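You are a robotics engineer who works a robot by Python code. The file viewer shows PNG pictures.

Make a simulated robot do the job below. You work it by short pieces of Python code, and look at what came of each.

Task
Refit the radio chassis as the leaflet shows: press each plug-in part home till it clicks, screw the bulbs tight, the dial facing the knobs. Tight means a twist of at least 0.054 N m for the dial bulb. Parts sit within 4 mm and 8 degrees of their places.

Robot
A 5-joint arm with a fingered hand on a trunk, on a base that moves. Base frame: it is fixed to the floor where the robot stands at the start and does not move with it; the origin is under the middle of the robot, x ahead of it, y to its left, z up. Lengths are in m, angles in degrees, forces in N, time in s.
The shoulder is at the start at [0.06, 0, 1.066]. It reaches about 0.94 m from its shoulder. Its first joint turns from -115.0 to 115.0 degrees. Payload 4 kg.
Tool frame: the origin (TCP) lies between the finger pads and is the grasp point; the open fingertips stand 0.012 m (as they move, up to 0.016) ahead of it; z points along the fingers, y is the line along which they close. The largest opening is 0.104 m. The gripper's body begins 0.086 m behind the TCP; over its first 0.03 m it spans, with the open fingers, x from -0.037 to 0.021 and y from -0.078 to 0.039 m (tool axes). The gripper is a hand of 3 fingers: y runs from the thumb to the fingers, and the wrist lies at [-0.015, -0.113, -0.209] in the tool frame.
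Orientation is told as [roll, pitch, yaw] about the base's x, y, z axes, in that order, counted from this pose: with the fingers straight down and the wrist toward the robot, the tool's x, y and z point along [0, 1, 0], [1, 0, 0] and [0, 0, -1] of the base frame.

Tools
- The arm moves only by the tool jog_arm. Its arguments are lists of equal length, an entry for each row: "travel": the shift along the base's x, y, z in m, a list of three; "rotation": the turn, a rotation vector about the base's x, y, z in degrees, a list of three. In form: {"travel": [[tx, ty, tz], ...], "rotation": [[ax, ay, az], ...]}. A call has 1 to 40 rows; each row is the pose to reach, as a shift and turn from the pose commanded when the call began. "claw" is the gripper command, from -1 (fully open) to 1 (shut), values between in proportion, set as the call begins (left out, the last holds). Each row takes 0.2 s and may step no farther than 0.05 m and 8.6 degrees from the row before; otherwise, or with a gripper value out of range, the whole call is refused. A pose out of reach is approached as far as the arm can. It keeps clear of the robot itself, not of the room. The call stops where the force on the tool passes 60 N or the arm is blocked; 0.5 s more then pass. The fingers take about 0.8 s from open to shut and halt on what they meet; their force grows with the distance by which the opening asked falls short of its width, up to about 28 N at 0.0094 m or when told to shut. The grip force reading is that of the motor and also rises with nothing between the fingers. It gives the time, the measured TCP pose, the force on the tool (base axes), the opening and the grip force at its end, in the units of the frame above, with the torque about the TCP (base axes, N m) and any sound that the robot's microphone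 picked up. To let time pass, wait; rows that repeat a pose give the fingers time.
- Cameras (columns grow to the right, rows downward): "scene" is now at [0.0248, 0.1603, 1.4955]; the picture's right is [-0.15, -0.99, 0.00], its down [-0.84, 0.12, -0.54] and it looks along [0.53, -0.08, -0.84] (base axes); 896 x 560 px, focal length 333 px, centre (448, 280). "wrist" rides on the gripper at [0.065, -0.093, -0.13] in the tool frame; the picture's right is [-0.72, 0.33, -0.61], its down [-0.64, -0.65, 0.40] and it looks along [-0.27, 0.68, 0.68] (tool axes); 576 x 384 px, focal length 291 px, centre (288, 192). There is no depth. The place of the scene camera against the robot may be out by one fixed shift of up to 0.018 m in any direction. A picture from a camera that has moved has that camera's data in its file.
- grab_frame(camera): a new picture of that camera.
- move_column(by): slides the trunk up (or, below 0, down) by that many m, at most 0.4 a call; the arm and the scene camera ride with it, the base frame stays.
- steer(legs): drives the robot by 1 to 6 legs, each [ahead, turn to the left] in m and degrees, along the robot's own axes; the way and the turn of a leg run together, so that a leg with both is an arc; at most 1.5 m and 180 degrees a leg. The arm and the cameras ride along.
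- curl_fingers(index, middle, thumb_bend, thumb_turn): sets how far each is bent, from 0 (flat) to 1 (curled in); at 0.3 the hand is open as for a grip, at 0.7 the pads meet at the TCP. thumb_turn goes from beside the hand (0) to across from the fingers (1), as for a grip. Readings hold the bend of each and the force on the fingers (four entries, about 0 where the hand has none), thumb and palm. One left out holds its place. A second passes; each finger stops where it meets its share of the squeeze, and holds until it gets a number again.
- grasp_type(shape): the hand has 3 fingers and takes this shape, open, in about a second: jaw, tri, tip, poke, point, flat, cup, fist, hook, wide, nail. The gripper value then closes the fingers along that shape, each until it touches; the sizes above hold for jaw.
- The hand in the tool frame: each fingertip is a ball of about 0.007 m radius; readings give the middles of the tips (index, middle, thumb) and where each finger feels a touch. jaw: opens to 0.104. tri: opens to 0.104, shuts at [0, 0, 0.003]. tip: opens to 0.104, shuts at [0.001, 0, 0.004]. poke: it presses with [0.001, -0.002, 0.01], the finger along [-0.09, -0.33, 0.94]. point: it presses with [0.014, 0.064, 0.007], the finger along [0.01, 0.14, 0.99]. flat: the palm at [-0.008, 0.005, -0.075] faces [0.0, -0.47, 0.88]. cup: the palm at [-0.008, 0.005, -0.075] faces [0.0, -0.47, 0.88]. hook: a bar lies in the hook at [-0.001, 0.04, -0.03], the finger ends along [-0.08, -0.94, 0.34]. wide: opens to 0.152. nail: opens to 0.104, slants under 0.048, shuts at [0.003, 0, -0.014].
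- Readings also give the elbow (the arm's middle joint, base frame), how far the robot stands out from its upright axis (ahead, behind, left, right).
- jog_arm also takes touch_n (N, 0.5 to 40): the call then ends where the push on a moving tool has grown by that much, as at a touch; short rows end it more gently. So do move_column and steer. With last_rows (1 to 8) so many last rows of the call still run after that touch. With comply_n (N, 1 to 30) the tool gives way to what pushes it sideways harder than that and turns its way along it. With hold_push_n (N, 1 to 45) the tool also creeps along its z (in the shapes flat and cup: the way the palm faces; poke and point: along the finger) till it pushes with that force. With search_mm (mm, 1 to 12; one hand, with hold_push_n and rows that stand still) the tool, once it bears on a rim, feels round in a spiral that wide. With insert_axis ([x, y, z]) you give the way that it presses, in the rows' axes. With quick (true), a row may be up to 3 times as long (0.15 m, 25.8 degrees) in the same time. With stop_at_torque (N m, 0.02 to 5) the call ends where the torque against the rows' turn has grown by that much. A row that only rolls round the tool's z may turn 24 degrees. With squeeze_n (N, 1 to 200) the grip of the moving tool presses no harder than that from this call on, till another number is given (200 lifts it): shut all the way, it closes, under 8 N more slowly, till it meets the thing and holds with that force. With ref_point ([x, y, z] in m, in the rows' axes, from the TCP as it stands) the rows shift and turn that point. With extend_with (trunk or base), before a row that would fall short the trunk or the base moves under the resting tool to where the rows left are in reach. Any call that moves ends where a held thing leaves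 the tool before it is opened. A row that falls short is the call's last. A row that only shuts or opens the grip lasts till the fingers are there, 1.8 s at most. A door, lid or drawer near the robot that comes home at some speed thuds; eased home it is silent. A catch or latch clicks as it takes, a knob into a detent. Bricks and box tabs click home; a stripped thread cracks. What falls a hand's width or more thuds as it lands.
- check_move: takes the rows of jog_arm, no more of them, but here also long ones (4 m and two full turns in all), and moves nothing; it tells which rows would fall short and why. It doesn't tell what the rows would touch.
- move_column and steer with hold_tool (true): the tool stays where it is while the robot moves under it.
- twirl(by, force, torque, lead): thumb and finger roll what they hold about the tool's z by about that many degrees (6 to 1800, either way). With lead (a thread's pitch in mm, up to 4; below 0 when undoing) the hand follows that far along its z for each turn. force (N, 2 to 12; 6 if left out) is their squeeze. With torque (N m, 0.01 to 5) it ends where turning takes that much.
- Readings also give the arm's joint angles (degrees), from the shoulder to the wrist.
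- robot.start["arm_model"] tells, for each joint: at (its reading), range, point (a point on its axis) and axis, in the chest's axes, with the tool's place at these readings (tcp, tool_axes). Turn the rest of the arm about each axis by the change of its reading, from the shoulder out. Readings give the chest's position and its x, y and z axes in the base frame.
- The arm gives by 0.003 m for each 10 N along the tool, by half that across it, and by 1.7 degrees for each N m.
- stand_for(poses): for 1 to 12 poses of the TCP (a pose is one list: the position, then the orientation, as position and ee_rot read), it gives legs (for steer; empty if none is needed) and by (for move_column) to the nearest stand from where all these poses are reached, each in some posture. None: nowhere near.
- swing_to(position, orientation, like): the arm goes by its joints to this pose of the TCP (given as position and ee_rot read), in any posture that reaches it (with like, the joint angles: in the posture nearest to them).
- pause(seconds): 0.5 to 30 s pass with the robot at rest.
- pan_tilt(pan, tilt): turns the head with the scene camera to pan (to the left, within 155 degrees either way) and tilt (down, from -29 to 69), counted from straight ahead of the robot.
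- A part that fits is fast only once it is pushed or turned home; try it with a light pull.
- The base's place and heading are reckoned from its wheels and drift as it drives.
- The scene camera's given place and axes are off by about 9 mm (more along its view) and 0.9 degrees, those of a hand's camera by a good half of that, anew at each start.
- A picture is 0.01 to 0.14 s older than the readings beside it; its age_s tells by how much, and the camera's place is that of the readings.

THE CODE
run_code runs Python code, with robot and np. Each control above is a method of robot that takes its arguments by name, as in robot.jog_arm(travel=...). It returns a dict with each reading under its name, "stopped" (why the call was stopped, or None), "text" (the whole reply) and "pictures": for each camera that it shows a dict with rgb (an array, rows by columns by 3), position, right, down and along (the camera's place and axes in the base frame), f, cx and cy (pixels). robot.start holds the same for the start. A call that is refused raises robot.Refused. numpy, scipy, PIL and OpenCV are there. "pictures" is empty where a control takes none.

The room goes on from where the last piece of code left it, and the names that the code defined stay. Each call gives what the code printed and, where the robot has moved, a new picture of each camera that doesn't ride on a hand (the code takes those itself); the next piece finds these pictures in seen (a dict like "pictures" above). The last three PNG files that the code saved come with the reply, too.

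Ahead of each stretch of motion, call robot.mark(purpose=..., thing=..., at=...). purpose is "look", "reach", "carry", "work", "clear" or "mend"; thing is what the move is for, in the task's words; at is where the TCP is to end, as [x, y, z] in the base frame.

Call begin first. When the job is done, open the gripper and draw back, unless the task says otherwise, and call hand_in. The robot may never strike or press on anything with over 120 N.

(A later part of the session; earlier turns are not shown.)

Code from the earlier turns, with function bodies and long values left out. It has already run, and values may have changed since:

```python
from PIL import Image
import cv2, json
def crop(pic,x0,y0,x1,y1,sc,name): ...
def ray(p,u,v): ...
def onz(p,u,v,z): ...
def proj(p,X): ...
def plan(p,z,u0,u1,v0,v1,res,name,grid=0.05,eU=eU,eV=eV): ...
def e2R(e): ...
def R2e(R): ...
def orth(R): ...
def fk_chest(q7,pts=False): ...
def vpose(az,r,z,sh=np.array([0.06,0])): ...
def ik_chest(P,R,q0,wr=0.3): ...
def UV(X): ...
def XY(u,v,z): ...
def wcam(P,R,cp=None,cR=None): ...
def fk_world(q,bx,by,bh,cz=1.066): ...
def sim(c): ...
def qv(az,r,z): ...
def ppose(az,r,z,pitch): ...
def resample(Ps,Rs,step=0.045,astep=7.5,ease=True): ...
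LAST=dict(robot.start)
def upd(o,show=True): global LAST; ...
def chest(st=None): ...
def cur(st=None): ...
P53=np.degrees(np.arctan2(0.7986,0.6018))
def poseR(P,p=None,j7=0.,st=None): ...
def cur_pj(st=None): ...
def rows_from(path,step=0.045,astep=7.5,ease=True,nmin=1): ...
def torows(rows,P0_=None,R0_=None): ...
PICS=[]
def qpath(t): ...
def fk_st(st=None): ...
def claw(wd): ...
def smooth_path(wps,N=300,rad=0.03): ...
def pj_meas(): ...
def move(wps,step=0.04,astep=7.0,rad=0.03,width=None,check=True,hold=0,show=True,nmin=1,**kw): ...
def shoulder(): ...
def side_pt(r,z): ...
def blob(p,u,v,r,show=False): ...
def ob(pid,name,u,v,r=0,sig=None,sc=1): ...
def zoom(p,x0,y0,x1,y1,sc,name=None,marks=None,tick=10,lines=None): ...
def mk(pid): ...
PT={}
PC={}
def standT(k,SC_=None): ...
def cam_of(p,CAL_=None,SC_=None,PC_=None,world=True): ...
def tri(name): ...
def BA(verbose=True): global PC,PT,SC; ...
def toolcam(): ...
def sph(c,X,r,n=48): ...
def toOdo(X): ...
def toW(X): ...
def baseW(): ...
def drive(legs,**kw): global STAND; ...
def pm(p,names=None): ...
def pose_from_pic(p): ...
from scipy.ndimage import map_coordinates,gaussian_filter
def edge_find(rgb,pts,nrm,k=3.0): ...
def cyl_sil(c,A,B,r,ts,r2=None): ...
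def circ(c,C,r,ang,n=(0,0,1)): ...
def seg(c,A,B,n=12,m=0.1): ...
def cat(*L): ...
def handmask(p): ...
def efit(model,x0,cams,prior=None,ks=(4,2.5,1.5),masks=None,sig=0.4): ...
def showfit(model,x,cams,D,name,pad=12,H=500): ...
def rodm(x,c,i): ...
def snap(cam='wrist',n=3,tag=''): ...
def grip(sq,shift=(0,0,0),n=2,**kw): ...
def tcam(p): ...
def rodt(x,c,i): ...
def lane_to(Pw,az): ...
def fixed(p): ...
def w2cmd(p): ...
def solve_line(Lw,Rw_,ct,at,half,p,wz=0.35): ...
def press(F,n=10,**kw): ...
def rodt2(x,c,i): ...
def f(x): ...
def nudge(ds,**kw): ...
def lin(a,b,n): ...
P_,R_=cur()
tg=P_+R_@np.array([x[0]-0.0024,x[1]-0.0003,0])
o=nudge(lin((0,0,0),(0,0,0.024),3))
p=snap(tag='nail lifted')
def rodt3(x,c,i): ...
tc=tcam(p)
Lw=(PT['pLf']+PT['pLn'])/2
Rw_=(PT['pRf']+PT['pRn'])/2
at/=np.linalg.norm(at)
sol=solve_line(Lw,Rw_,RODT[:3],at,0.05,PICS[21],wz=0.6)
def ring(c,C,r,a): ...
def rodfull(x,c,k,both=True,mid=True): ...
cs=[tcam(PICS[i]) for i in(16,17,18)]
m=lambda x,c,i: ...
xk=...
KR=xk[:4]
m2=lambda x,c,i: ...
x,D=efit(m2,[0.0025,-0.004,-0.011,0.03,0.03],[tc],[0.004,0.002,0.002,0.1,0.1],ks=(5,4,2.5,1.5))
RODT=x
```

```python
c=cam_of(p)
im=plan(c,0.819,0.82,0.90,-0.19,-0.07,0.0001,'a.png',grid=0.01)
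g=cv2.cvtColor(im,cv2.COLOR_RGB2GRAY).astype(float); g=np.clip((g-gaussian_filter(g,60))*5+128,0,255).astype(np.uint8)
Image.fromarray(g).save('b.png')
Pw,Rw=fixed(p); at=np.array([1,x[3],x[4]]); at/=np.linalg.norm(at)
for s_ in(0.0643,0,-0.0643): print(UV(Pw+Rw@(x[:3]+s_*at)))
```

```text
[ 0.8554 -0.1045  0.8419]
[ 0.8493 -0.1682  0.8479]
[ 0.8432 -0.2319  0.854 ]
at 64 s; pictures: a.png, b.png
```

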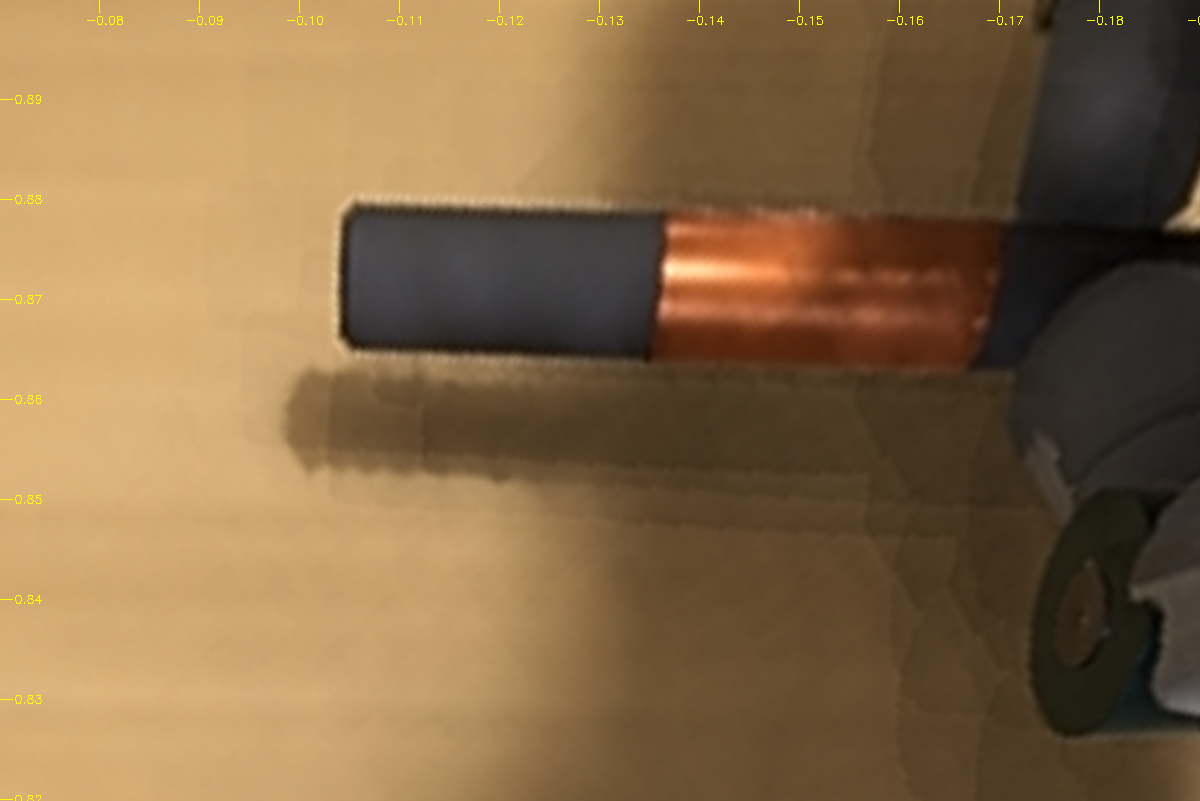

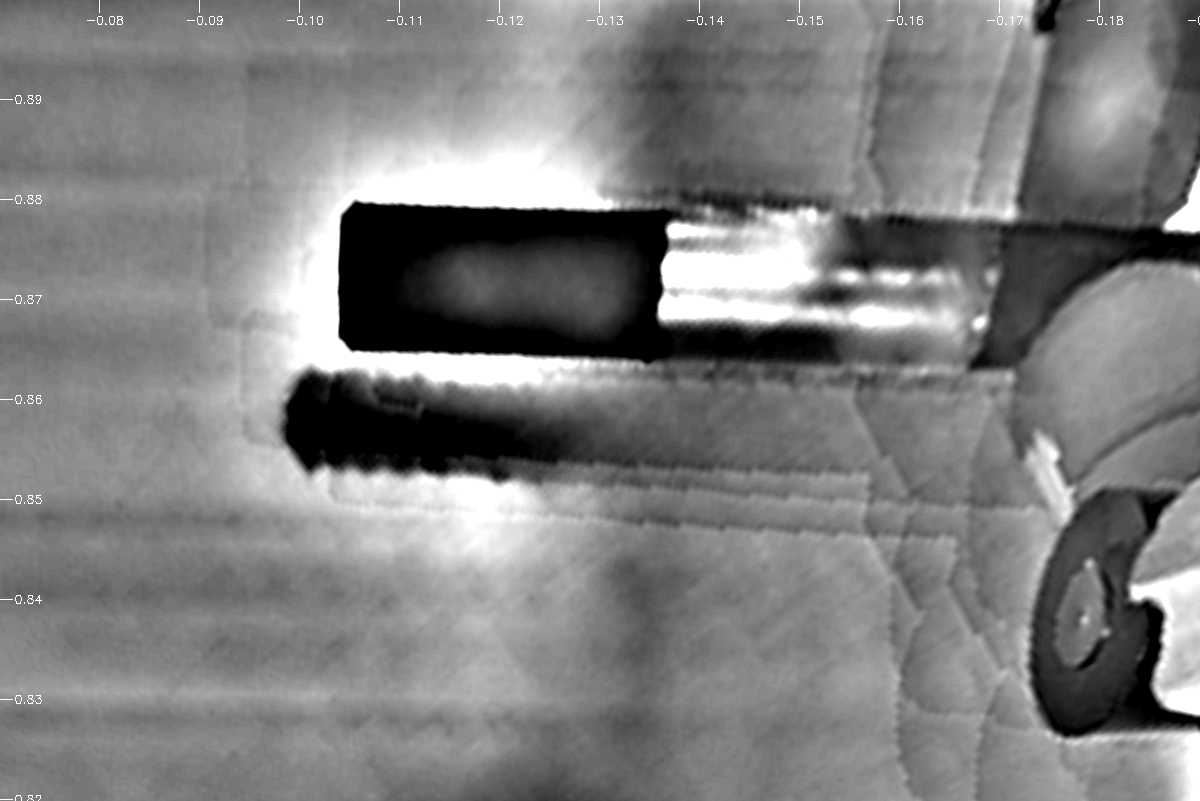

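```python
RODT=np.array([0.0023,-0.0043,-0.0118,0.012,0.022]); at=np.array([1,RODT[3],RODT[4]]); at/=np.linalg.norm(at)
sol=solve_line(Lw,Rw_,RODT[:3],at,0.05,PICS[21],wz=0.6); print(sol,cur()[0])
P_,R_=cur()
robot.mark(purpose='carry',thing='aerial rod',at=sol[:3].tolist())
move([[P_[0],P_[1],0.94],(sol[:3]+[0,0,0.03],P53,sol[3]),(sol[:3]+[0,0,0.012],P53,sol[3])],step=0.025,rad=[0.05,0.012])
p=snap(tag='rod over 3'); print(p['id'],UV(fixed(p)[0]),LAST['fingertips'],LAST['finger forces'])
tc=tcam(p)
def m3(x,c,i):
    y=np.r_[x[:4],0.022+(x[3]-0.012)*1.35+x[4]]; return rodfull(y,c,KR,False,True)
x,D=efit(m3,[*RODT[:4],0],[tc],[0.004,0.0005,0.0005,0.005,0.1],ks=(5,4,2.5,1.5))
showfit(m3,x,[tc],D,'a.png',H=600)
zoom(p,140,130,420,370,4,'b.png',tick=20,marks=pm(p));
```

```text
j7 -1.11  end errors mm [ 0.42  0.12 -1.68]
[ 0.7642  0.1192  0.9143 -1.1111] [0.8607 0.1547 0.8346]
t 66.5 P [0.7643, 0.1191, 0.928] e [-0.4, 0.5, 19.4] F [0.0, -0.2, -0.7] T [0.02, 0.02, 0.0] w 0.0026 g 5.9 stop: None {'touch': [[0.0023, 0.0009, -0.0101], None, [0.0022, -0.0073, -0.0115]], "joints allow a turn about the tool's z of": [0.0, 0.0]}
   err mm [ 0.1 -0.1  1.7] rot [ 0.08  0.54 -0.52]
28 [ 0.7518 -0.1697  0.9277] [[0.004, 0.0069, -0.0133], [-0.0082, -0.003, -0.0599], [0.0027, -0.0126, -0.0156]] [6.8, 0.0, 0.0, 0.1, 6.1, 0.0]
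  efit n 66 rms px 0.29 x [ 0.0019 -0.0047 -0.0128  0.0165  0.0553] sd mm [0.06 0.15 0.21 3.9  3.85]
at 66 s; pictures: scene, a.png, b.png
```

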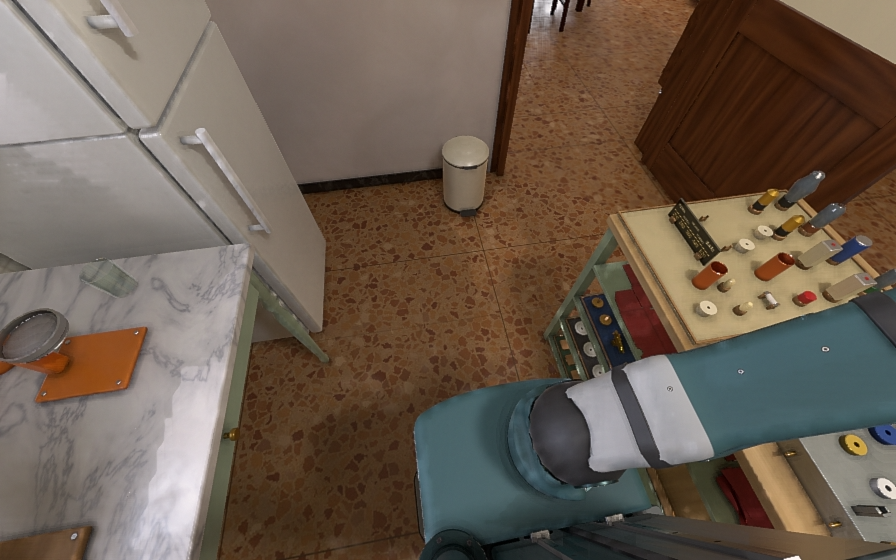

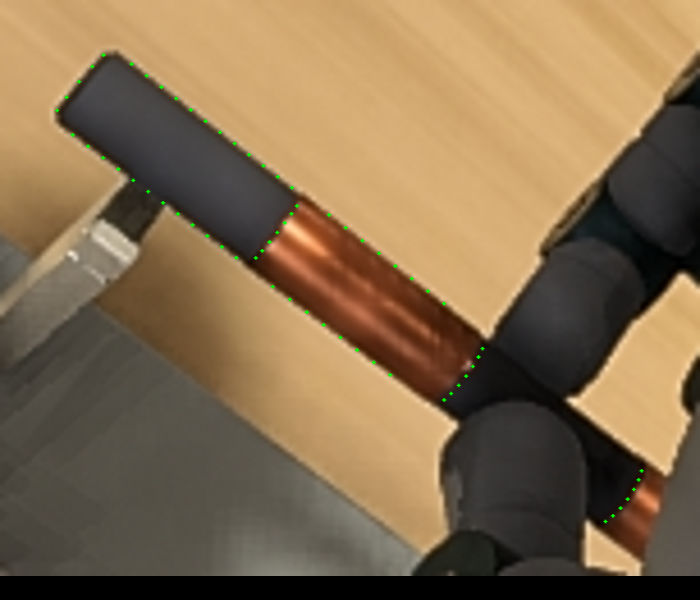

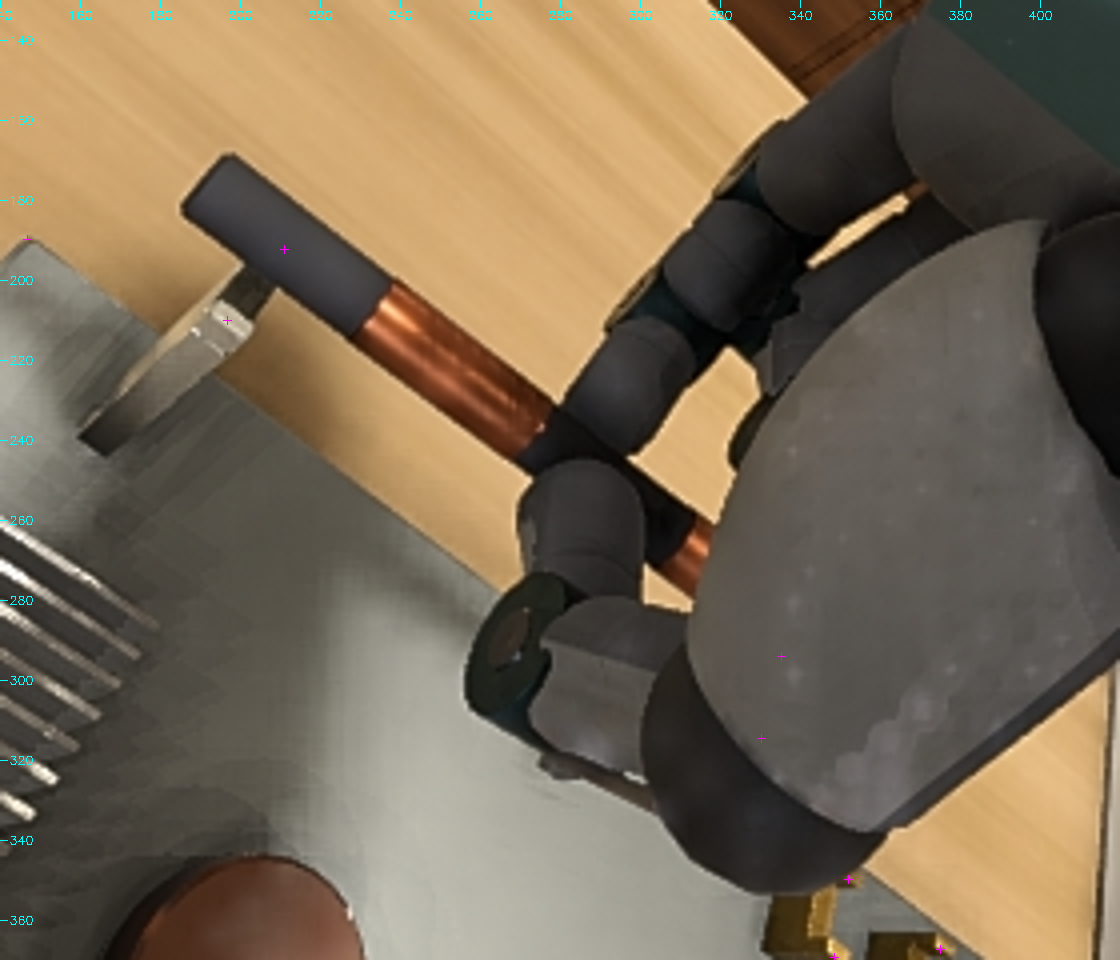

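```python
for n,(x_,y_) in dict(pLn=(232,320),cBL=(31,238)).items(): ob(28,n,140+x_/4,130+y_/4,sig=0.4)
sd=BA(False); print(PC[28][:3]*1000)
Lw=(PT['pLf']+PT['pLn'])/2; Rw_=(PT['pRf']+PT['pRn'])/2
Pw,Rw=fixed(p); d=UV((Lw+Rw_)/2-(Pw+Rw@np.array([0.0019,-0.004,-0.012]))); print(d*1000)
robot.mark(purpose='work',thing='aerial rod: press into its clips',at=(cur()[0]+XY(*d)).tolist())
o=nudge(lin((0,0,0),(d[0],d[1],-0.005),2)+lin((d[0],d[1],-0.005),(d[0],d[1],d[2]-0.003),10),touch_n=2.5)
print(o['finger forces'],o['fingertips'])
p=snap(tag='rod seated?'); print(p['id'],UV(fixed(p)[0]))
tc=tcam(p)
x,D=efit(m2,[0.002,-0.004,-0.013,0.012,0.0],[tc],[0.004,0.001,0.001,0.01,0.05],ks=(5,4,2.5,1.5))
Pw,Rw=fixed(p); at=np.array([1,x[3],x[4]]); at/=np.linalg.norm(at)
for s_ in(0.05,0,-0.05): print(UV(Pw+Rw@(x[:3]+s_*at)))
print(UV(Lw),UV(Rw_))
zoom(p,140,130,420,370,4,'b.png',tick=20,marks=pm(p));
```

```text
[-0.2979  0.137  -0.1634]
[ -0.1859   0.025  -14.0361]
t 69.0 P [0.764, 0.1198, 0.9149] e [-0.5, 0.3, 19.7] F [-2.7, 1.5, -1.0] T [0.02, -0.03, -0.02] w 0.0026 g 6.0 stop: stopped in row 10: the force on the tool changed by as much as was asked; the commanded pose now lies on the row's line, as far along as the tool got {'touch': [[0.0015, 0.0012, -0.0097], None, [0.0017, -0.0072, -0.0126]], "joints allow a turn about the tool's z of": [0.0, 0.0], 'heard': 'snap', 'stopped in row 10': "the force on the tool changed by as much as was asked; the commanded pose now lies on the row's line, as far along as the tool got"}
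[6.2, 0.0, 0.1, 0.0, 7.4, 0.1] [[0.004, 0.0069, -0.0133], [-0.0082, -0.003, -0.0599], [0.0027, -0.0126, -0.0156]]
29 [ 0.7508 -0.1686  0.9135]
  efit n 66 rms px 0.31 x [ 0.0016 -0.0051 -0.0125  0.0312  0.0413] sd mm [0.07 0.15 0.19 5.1  6.91]
[ 0.7487 -0.1169  0.9234]
[ 0.7458 -0.1668  0.9259]
[ 0.7429 -0.2166  0.9284]
[ 0.7487 -0.117   0.9255] [ 0.746  -0.2169  0.9255]
at 69 s; pictures: scene, b.png
```

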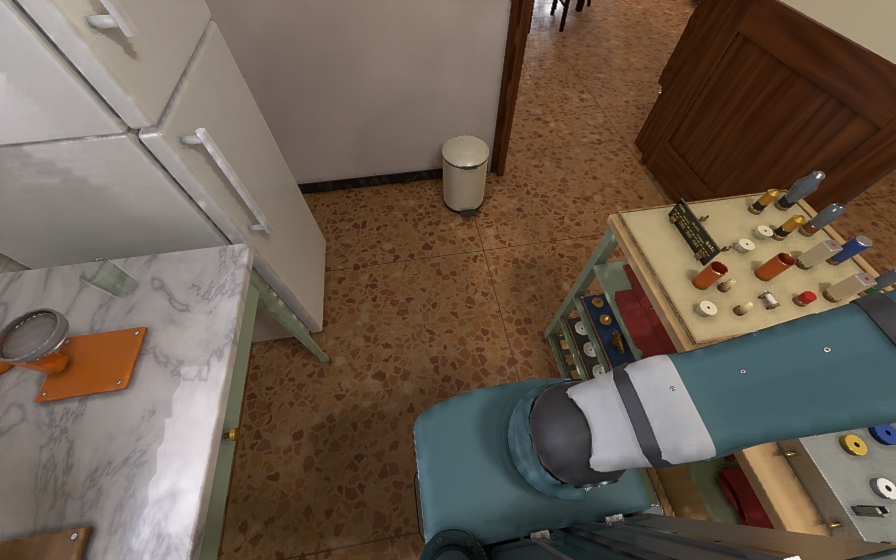

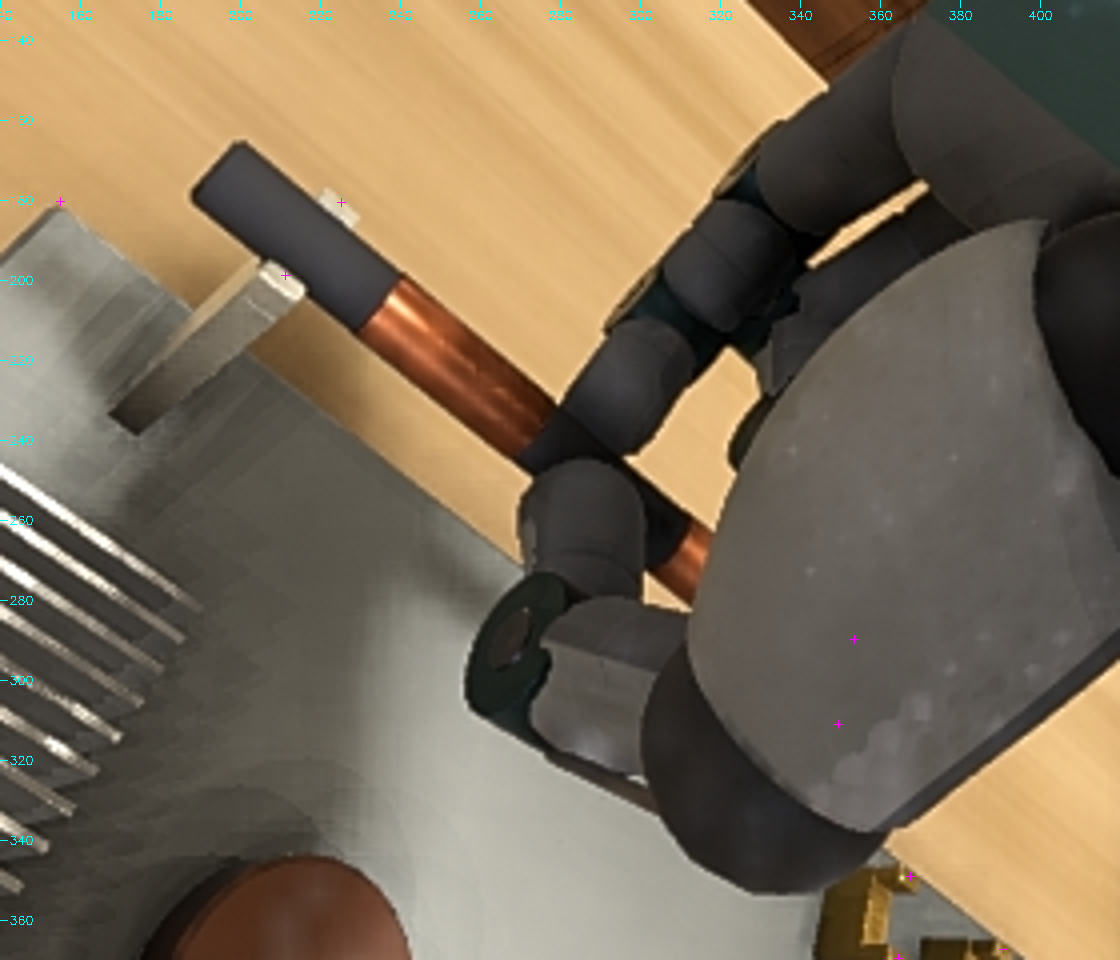

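```python
def setw(wd,**kw):
    o=upd(robot.jog_arm(travel=[[0,0,0]],rotation=[[0,0,0]],claw=claw(wd),**kw)); return o
robot.mark(purpose='clear',thing='aerial rod',at=(cur()[0]+[0,0,0.05]).tolist())
setw(0.022)
P_,R_=cur()
move([P_+[0,0,0.03],P_+XY(-0.03,0,0.05)],step=0.02,rad=0.02)
p=snap(tag='rod done'); print(p['id'],UV(fixed(p)[0]))
zoom(p,100,130,420,384,4,'a.png',tick=20,marks=pm(p));
Image.fromarray(np.hstack([zoom(PICS[8],138,200,194,250,14,tick=10),zoom(PICS[7],712,268,754,305.5,18.7,tick=10)[:700]])).save('b.png')
```

```text
t 70.3 P [0.7648, 0.1196, 0.9156] e [-0.5, 0.3, 19.7] F [0.3, 0.0, 0.2] T [0.01, 0.05, 0.0] w 0.0229 g 0.0 stop: None {'mean force': [-0.93, 0.04, 0.0], "joints allow a turn about the tool's z of": [0.0, 0.0]}
t 71.9 P [0.7363, 0.1092, 0.9662] e [-0.2, 0.0, 19.1] F [0.3, 1.0, -0.1] T [-0.04, 0.0, 0.03] w 0.0223 g 0.0 stop: None {"joints allow a turn about the tool's z of": [0.0, 0.0]}
   err mm [-0.4  0.2  0.6] rot [-0.2  -0.07  0.19]
30 [ 0.7213 -0.1677  0.9641]
at 72 s; pictures: scene, a.png, b.png
```

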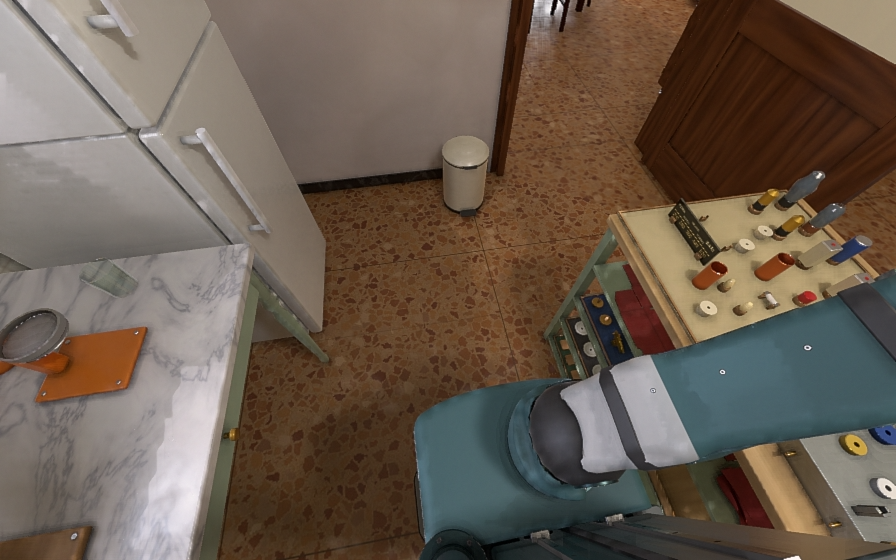

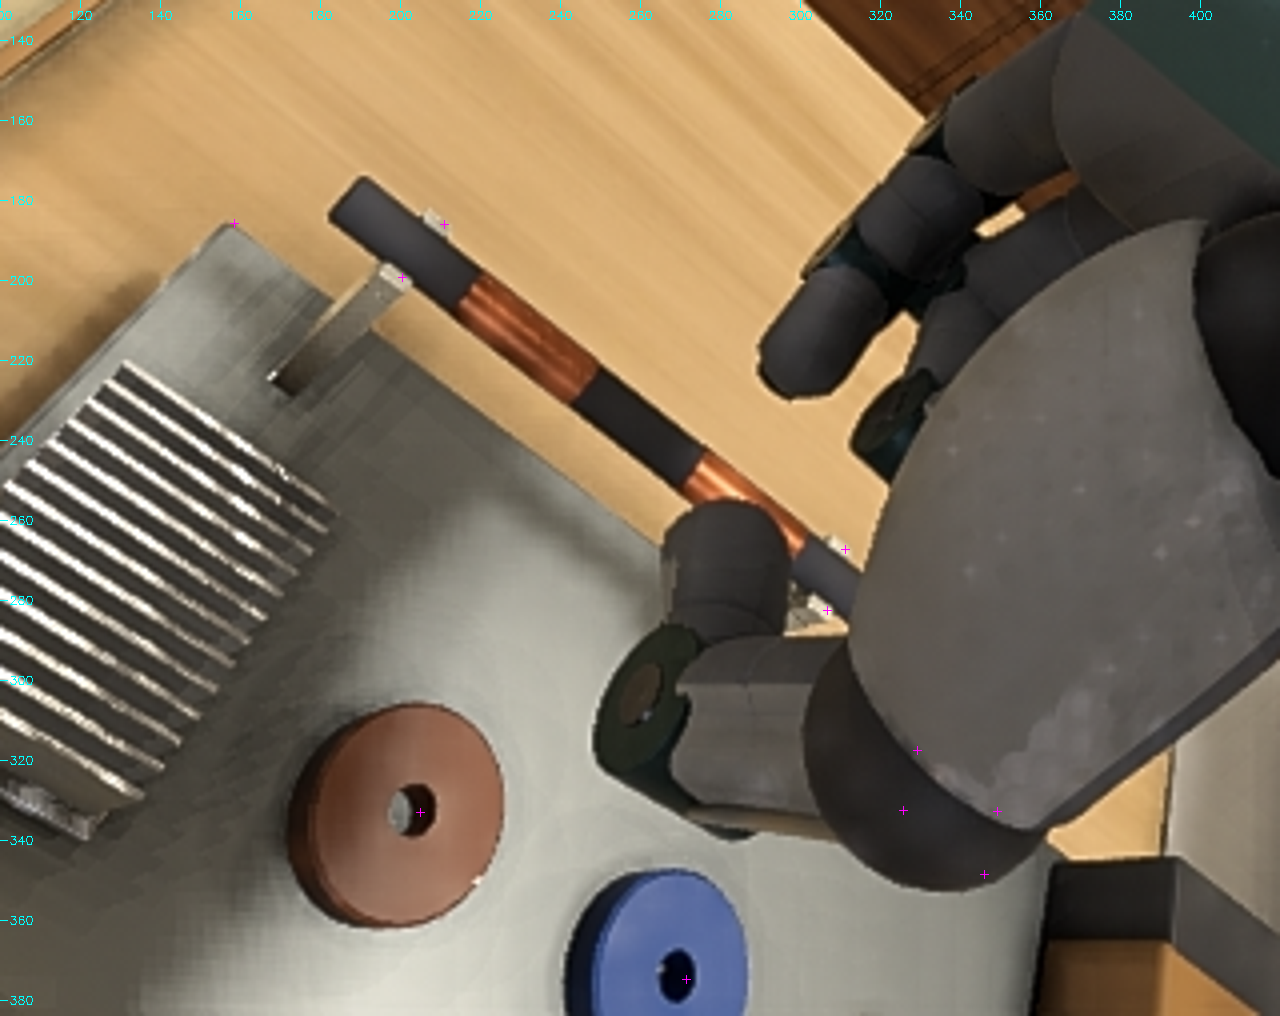

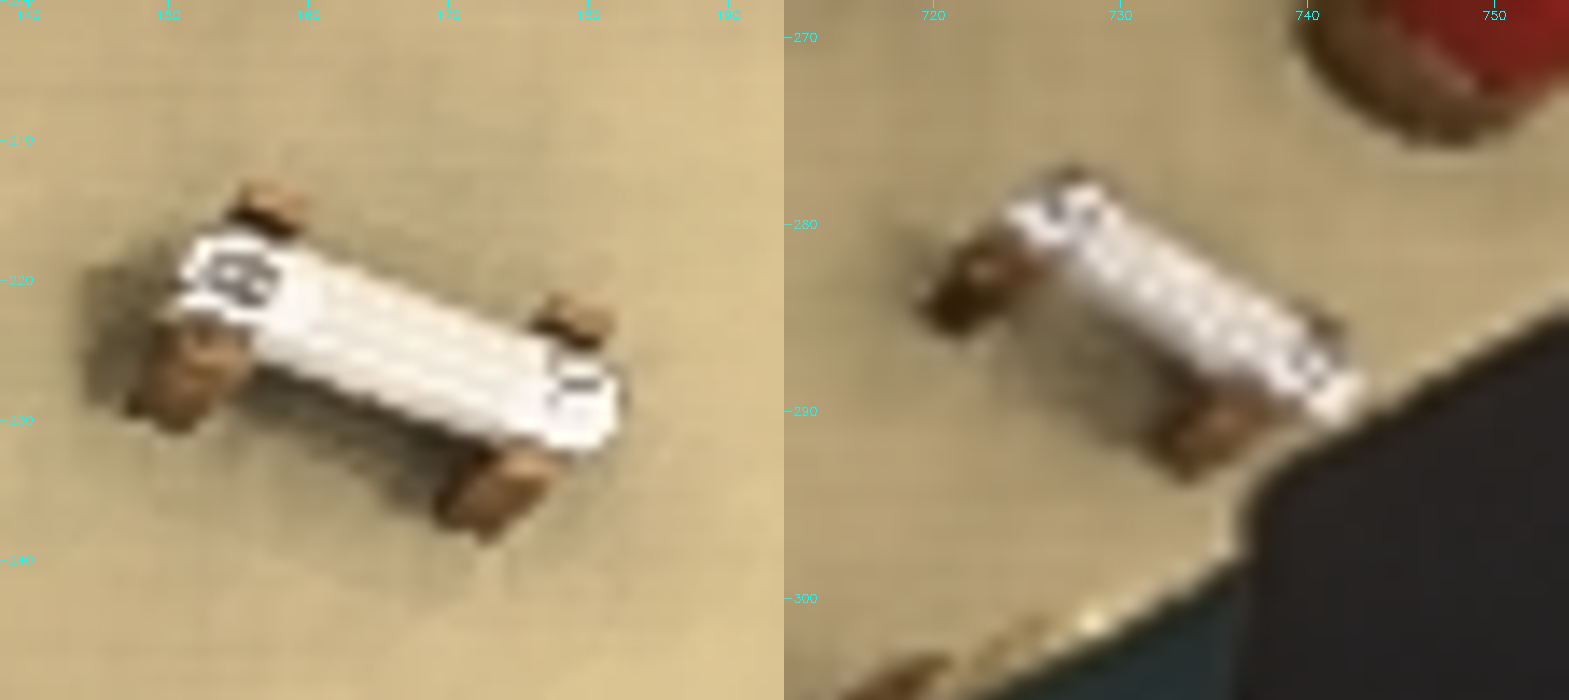

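```python
for n,(x_,y_) in dict(pLn=(394,276),cBL=(227,221),BR=(412,810),BLU=(676,976)).items(): ob(30,n,100+x_/4,130+y_/4,sig=0.4)
ob(8,'fuse',166.6,224.3); ob(7,'fuse',733.6,284.3); ob(0,'fuse',210+788/5,130+448/5); ob(4,'fuse',530+494/4,95+480/4)
sd=BA(False); print(UV(PT['fuse']),UV(PT['plug']),UV(PT['B2']),UV(PT['B1']))
dd=lane_to(PT['fuse']-XY(0,0.0024,0),-0.6); print(dd)
robot.mark(purpose='reach',thing='fuse',at=toOdo(PT['fuse']).tolist())
drive([[dd,0]])
p=snap(tag='fuse high'); print(p['id'])
zoom(p,0,0,420,384,3,'a.png',tick=20,marks=pm(p));
```

```text
[0.7097 0.0344 0.8444] [0.7845 0.0242 0.8571] [0.6355 0.0259 0.863 ] [0.6362 0.0855 0.863 ]
0.18309869735169684
t 73.4 P [0.673, 0.2796, 0.9658] e [-0.1, 0.0, 19.0] F [0.3, 0.3, 0.3] T [0.02, 0.03, 0.03] w 0.0223 g 0.0 stop: None 
   base [ 0.1076 -0.0353  1.064 ] 89.37737545075291
31
at 73 s; pictures: scene, a.png
```

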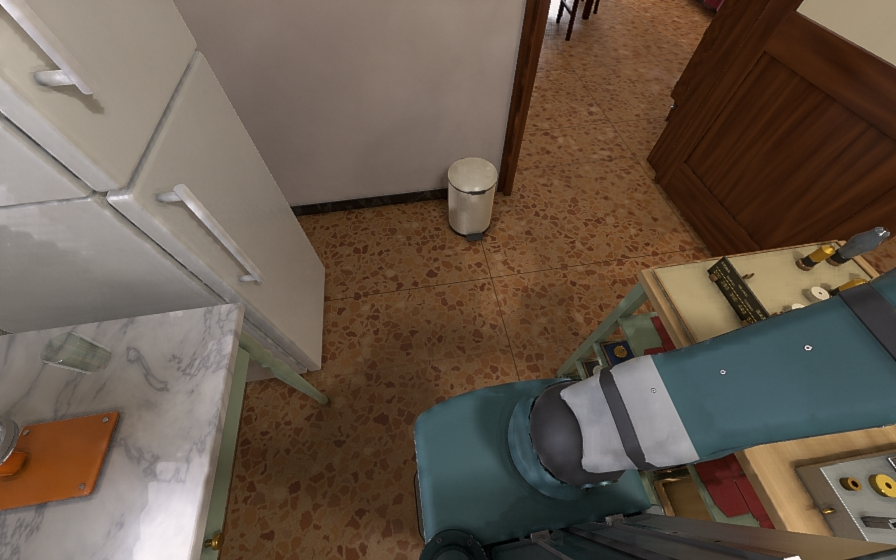

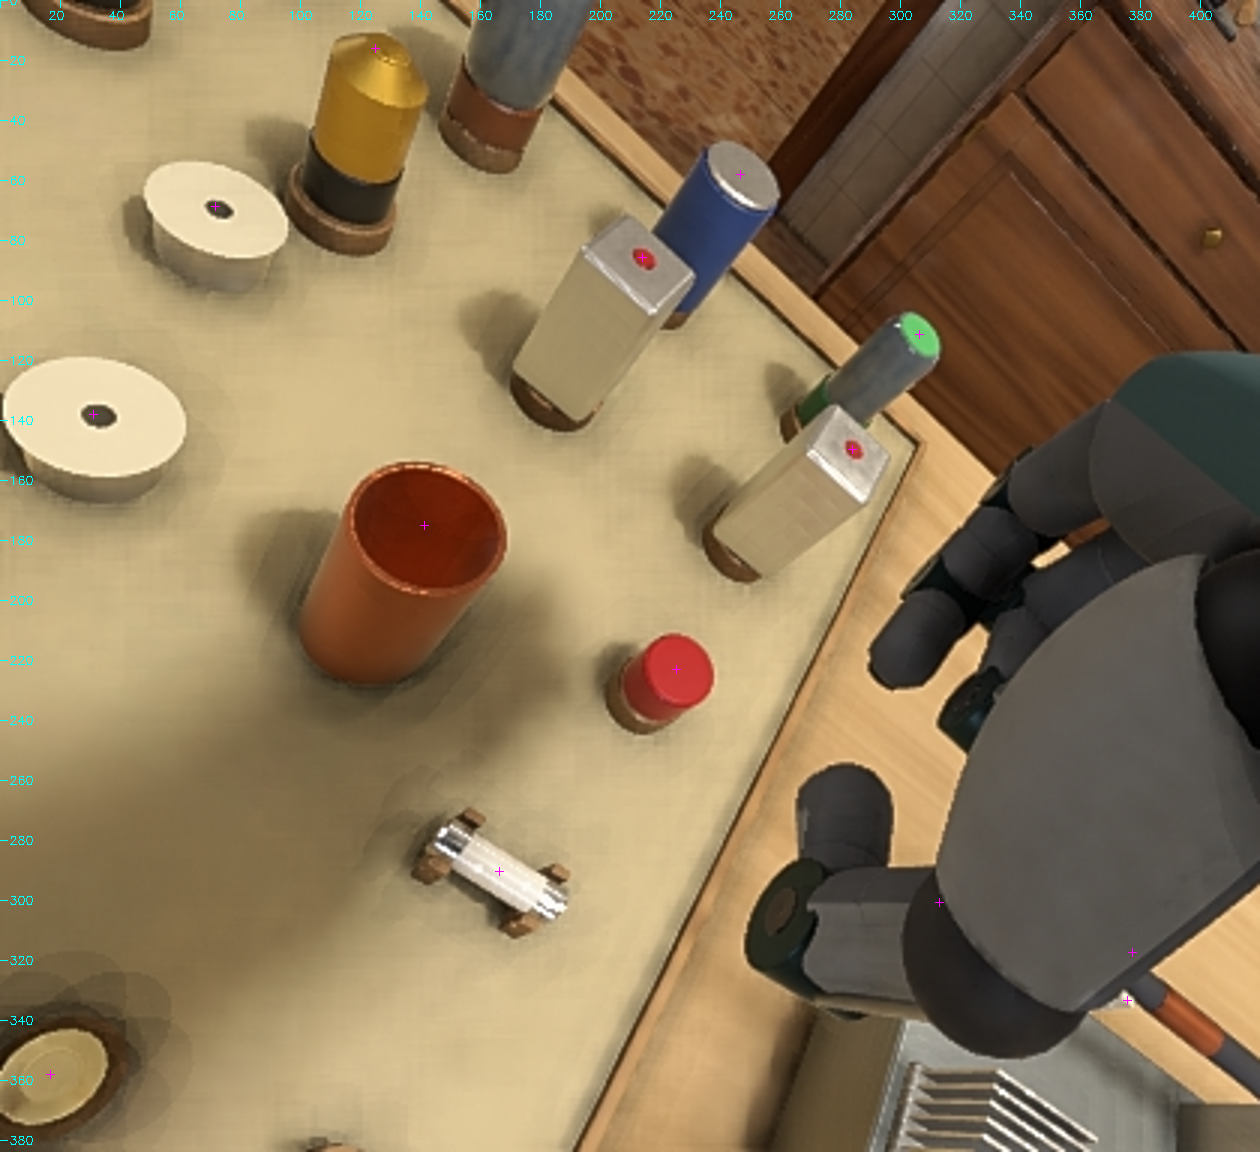

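```python
for n,(x_,y_,r) in dict(K1=(219,209,3.6),K2=(98,415,4.7),C1=(644,259,3.3),C2=(854,450,2.8)).items(): ob(31,n,x_,y_,r,sc=3)
for n,(x_,y_) in dict(cap=(743,175),eye=(920,335),plug=(678,672),S1=(428,528),fuse=(501,872),vy2=(386,50)).items(): ob(31,n,x_,y_,sc=3)
sd=BA(False)
def fusem(x,c,i):
    A=XY(x[0]+x[3]*0.019,x[1]+0.019,x[2]); B=XY(x[0]-x[3]*0.019,x[1]-0.019,x[2]); a=(A-B)/np.linalg.norm(A-B)
    return cat(cyl_sil(c,A,B,x[4],np.linspace(0.3,0.7,8)),circ(c,A+a*x[5],x[4],[-40,-20,0,20,40],a) if (c['position']-A)@a<0 else circ(c,A+a*x[5],x[4],[140,160,180,200,220],a),circ(c,B-a*x[5],x[4],[-40,-20,0,20,40],a))
f_,dR=w2cmd(p)
tg=f_(PT['fuse'])+XY(0,-0.0024,-0.012)
move([tg+[0,0,0.06],tg+[0,0,0.022]],step=0.03,rad=0.03)
p=snap(tag='fuse pre'); print(p['id'])
zoom(p,100,100,400,384,3.5,'a.png',tick=20,marks=pm(p));
```

```text
t 75.1 P [0.6536, 0.293, 0.8545] e [0.1, 0.2, 20.3] F [0.0, 0.0, -0.4] T [0.0, -0.01, 0.0] w 0.0223 g 0.0 stop: None {"joints allow a turn about the tool's z of": [0.0, 0.0]}
   err mm [0.8 0.7 0.3] rot [-0.03  0.2  -0.13]
32
at 75 s; pictures: scene, a.png
```

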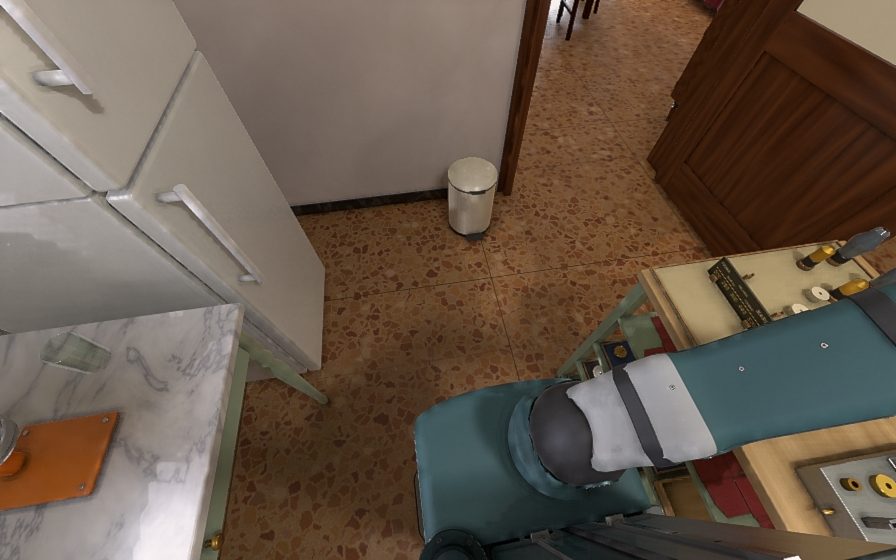

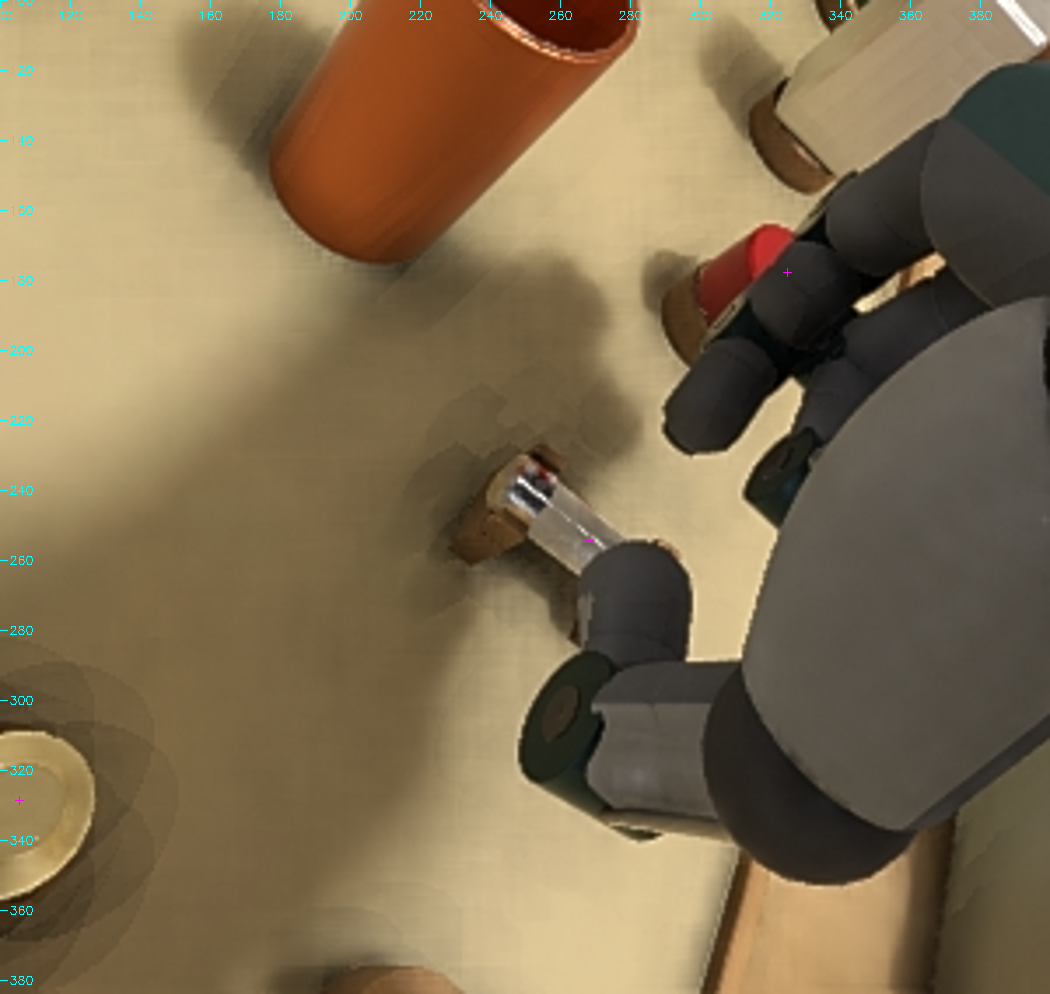

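```python
pp=[PICS[i] for i in(8,31,32)]; cams=[cam_of(q) for q in pp]
hm=handmask(PICS[32]).astype(np.uint8); cv2.circle(hm,(282,270),19,1,-1)
x,D=efit(fusem,[*UV(PT['fuse']),0.008,0.005,0.0],cams,[0.003,0.003,0.003,0.02,0.002,0.003],masks=[None,None,hm>0],ks=(2.5,2,1.5))
showfit(fusem,x,cams,D,'a.png',H=450); FUSE=x
Pw,Rw=fixed(p); d=UV(XY(*x[:3])-(Pw+Rw@np.array([0.0024,-0.0003,-0.0128]))); print(d*1000)
```

```text
efit n 66 rms px 0.29 x [ 0.7096  0.0349  0.843   0.0155  0.0049 -0.0009] sd mm [ 0.17  0.14  0.4  10.51  0.05  0.1 ]
[  0.3785   0.4949 -23.6261]
at 75 s; pictures: a.png
```

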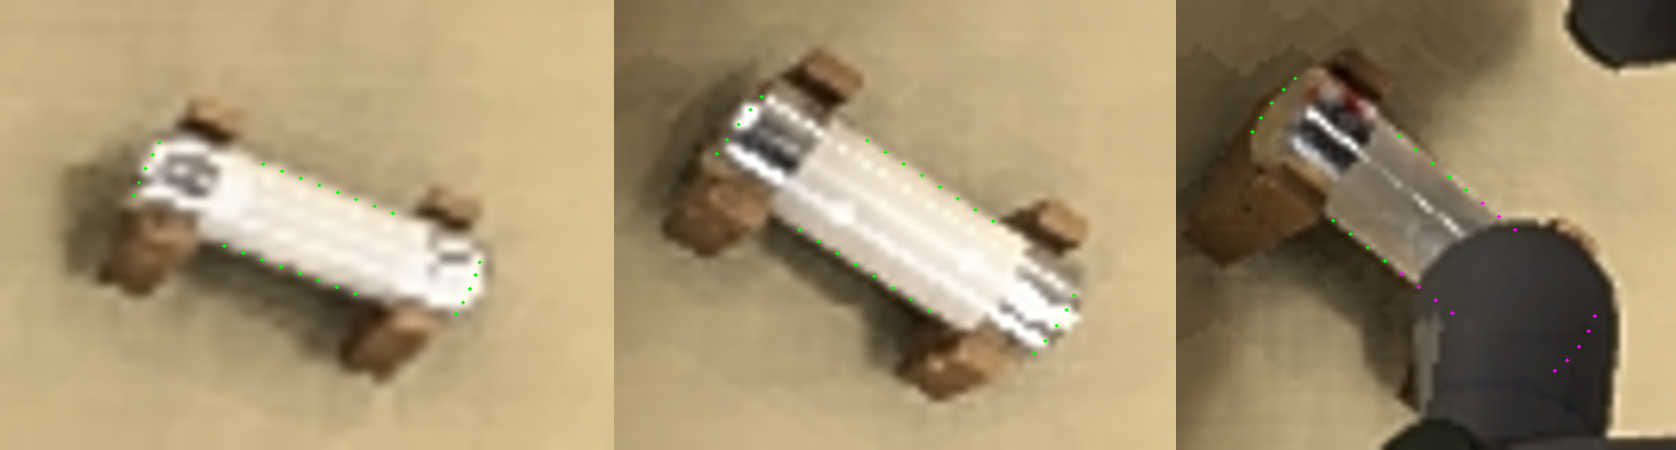

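```python
nudge(lin((0,0,0),(d[0],0,d[2]),3))
o=grip(8,n=1)
p=snap(tag='fuse gripped'); print(p['id'],UV(fixed(p)[0]))
zoom(p,200,170,360,330,6,'a.png',tick=20,marks=pm(p));
```

```text
t 76.1 P [0.6522, 0.2941, 0.8315] e [0.1, 0.2, 20.3] F [-0.1, 0.4, -0.1] T [-0.03, -0.02, -0.01] w 0.0223 g 0.0 stop: None {"joints allow a turn about the tool's z of": [0.0, 0.0]}
t 77.6 P [0.6535, 0.2937, 0.8311] e [0.1, 0.2, 20.3] F [1.5, 0.8, -0.2] T [0.0, 0.02, -0.03] w 0.0054 g 7.6 stop: None {'mean force': [0.26, 0.11, 0.11], 'touch': [[0.0034, 0.0031, -0.0137], None, [0.0036, -0.0058, -0.0152]], "joints allow a turn about the tool's z of": [0.0, 0.0]}
   fingers [6.9, 0.0, 0.1, 0.0, 5.6, 0.1] [[0.0048, 0.0079, -0.0136], [-0.0092, -0.0047, -0.0528], [0.0031, -0.0117, -0.0157]] {'touch': [[0.0034, 0.0031, -0.0137], None, [0.0036, -0.0058, -0.0152]]}
33 [0.7102 0.0322 0.8316]
at 78 s; pictures: scene, a.png
```

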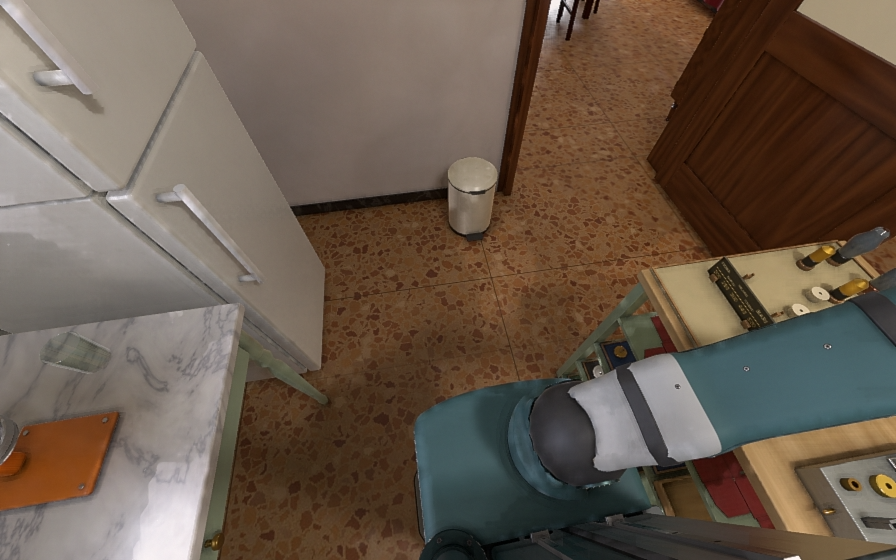

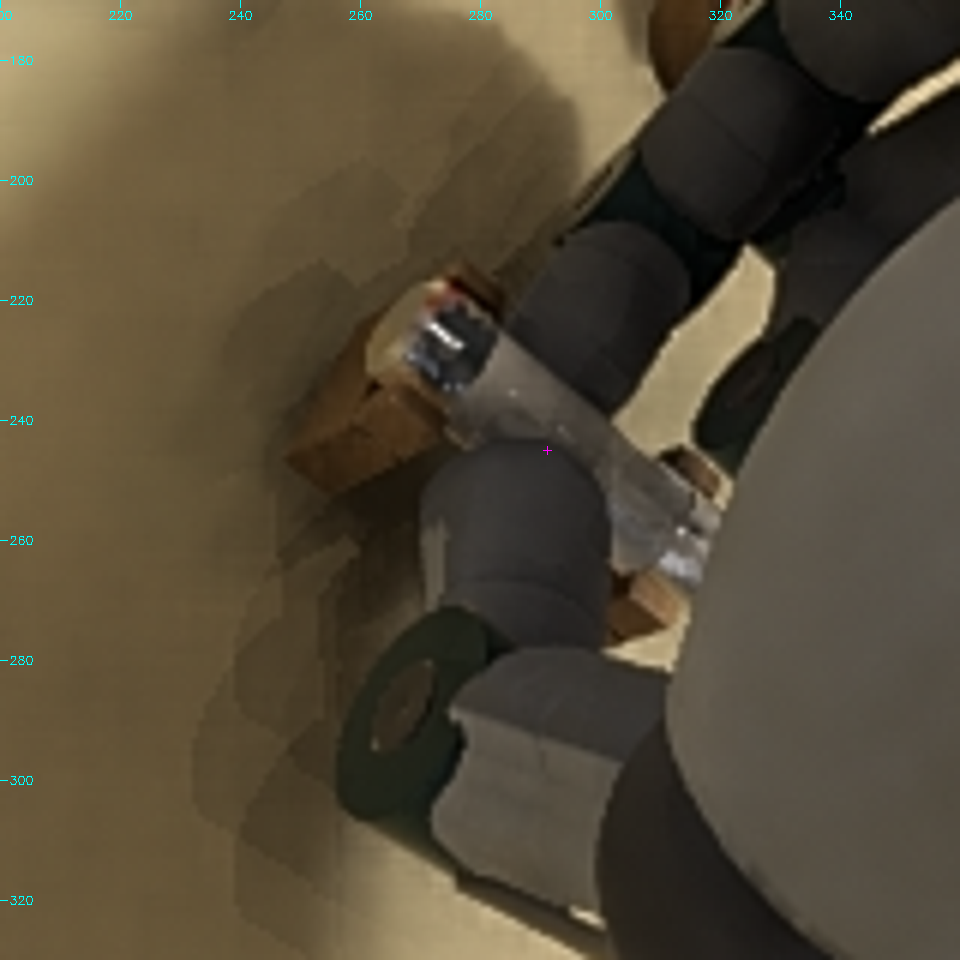

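```python
fc=np.mean([PT[n] for n in('fLf','fLn','fRf','fRn')],0); print(UV(fc))
dd=lane_to(fc-XY(0,0.003,0),-1.3); print(dd)
robot.mark(purpose='carry',thing='fuse',at=toOdo(fc).tolist())
P_,R_=cur()
move([P_+[0,0,0.09],side_pt(0.615,0.955)],step=0.03,rad=0.04)
drive([[dd,0]])
p=snap(tag='fuse over'); print(p['id'],LAST['fingertips'])
zoom(p,100,130,400,384,4,'a.png',tick=20,marks=pm(p));
```

```text
[ 0.7408 -0.2938  0.8869]
-0.3238707149800492
t 79.4 P [0.6626, 0.2997, 0.9555] e [0.2, 0.2, 20.6] F [-0.4, 0.1, -0.3] T [-0.01, -0.01, -0.03] w 0.0045 g 8.3 stop: None {'touch': [[0.004, 0.0025, -0.014], None, [0.0035, -0.0069, -0.0148]], "joints allow a turn about the tool's z of": [0.0, 0.0]}
   err mm [-1.1  0.6  0.5] rot [ 0.11  0.25 -0.01]
t 81.6 P [0.7796, -0.0031, 0.9537] e [0.1, 0.2, 20.4] F [0.2, 0.2, -0.2] T [-0.01, 0.02, -0.02] w 0.0045 g 8.1 stop: None {'touch': [[0.0041, 0.0033, -0.0138], None, [0.0029, -0.0071, -0.0145]]}
   base [ 0.1049 -0.3562  1.0633] 89.20253255120369
34 [[0.0048, 0.0079, -0.0136], [-0.0081, -0.0028, -0.0586], [0.0021, -0.0122, -0.0158]]
at 82 s; pictures: scene, a.png
```

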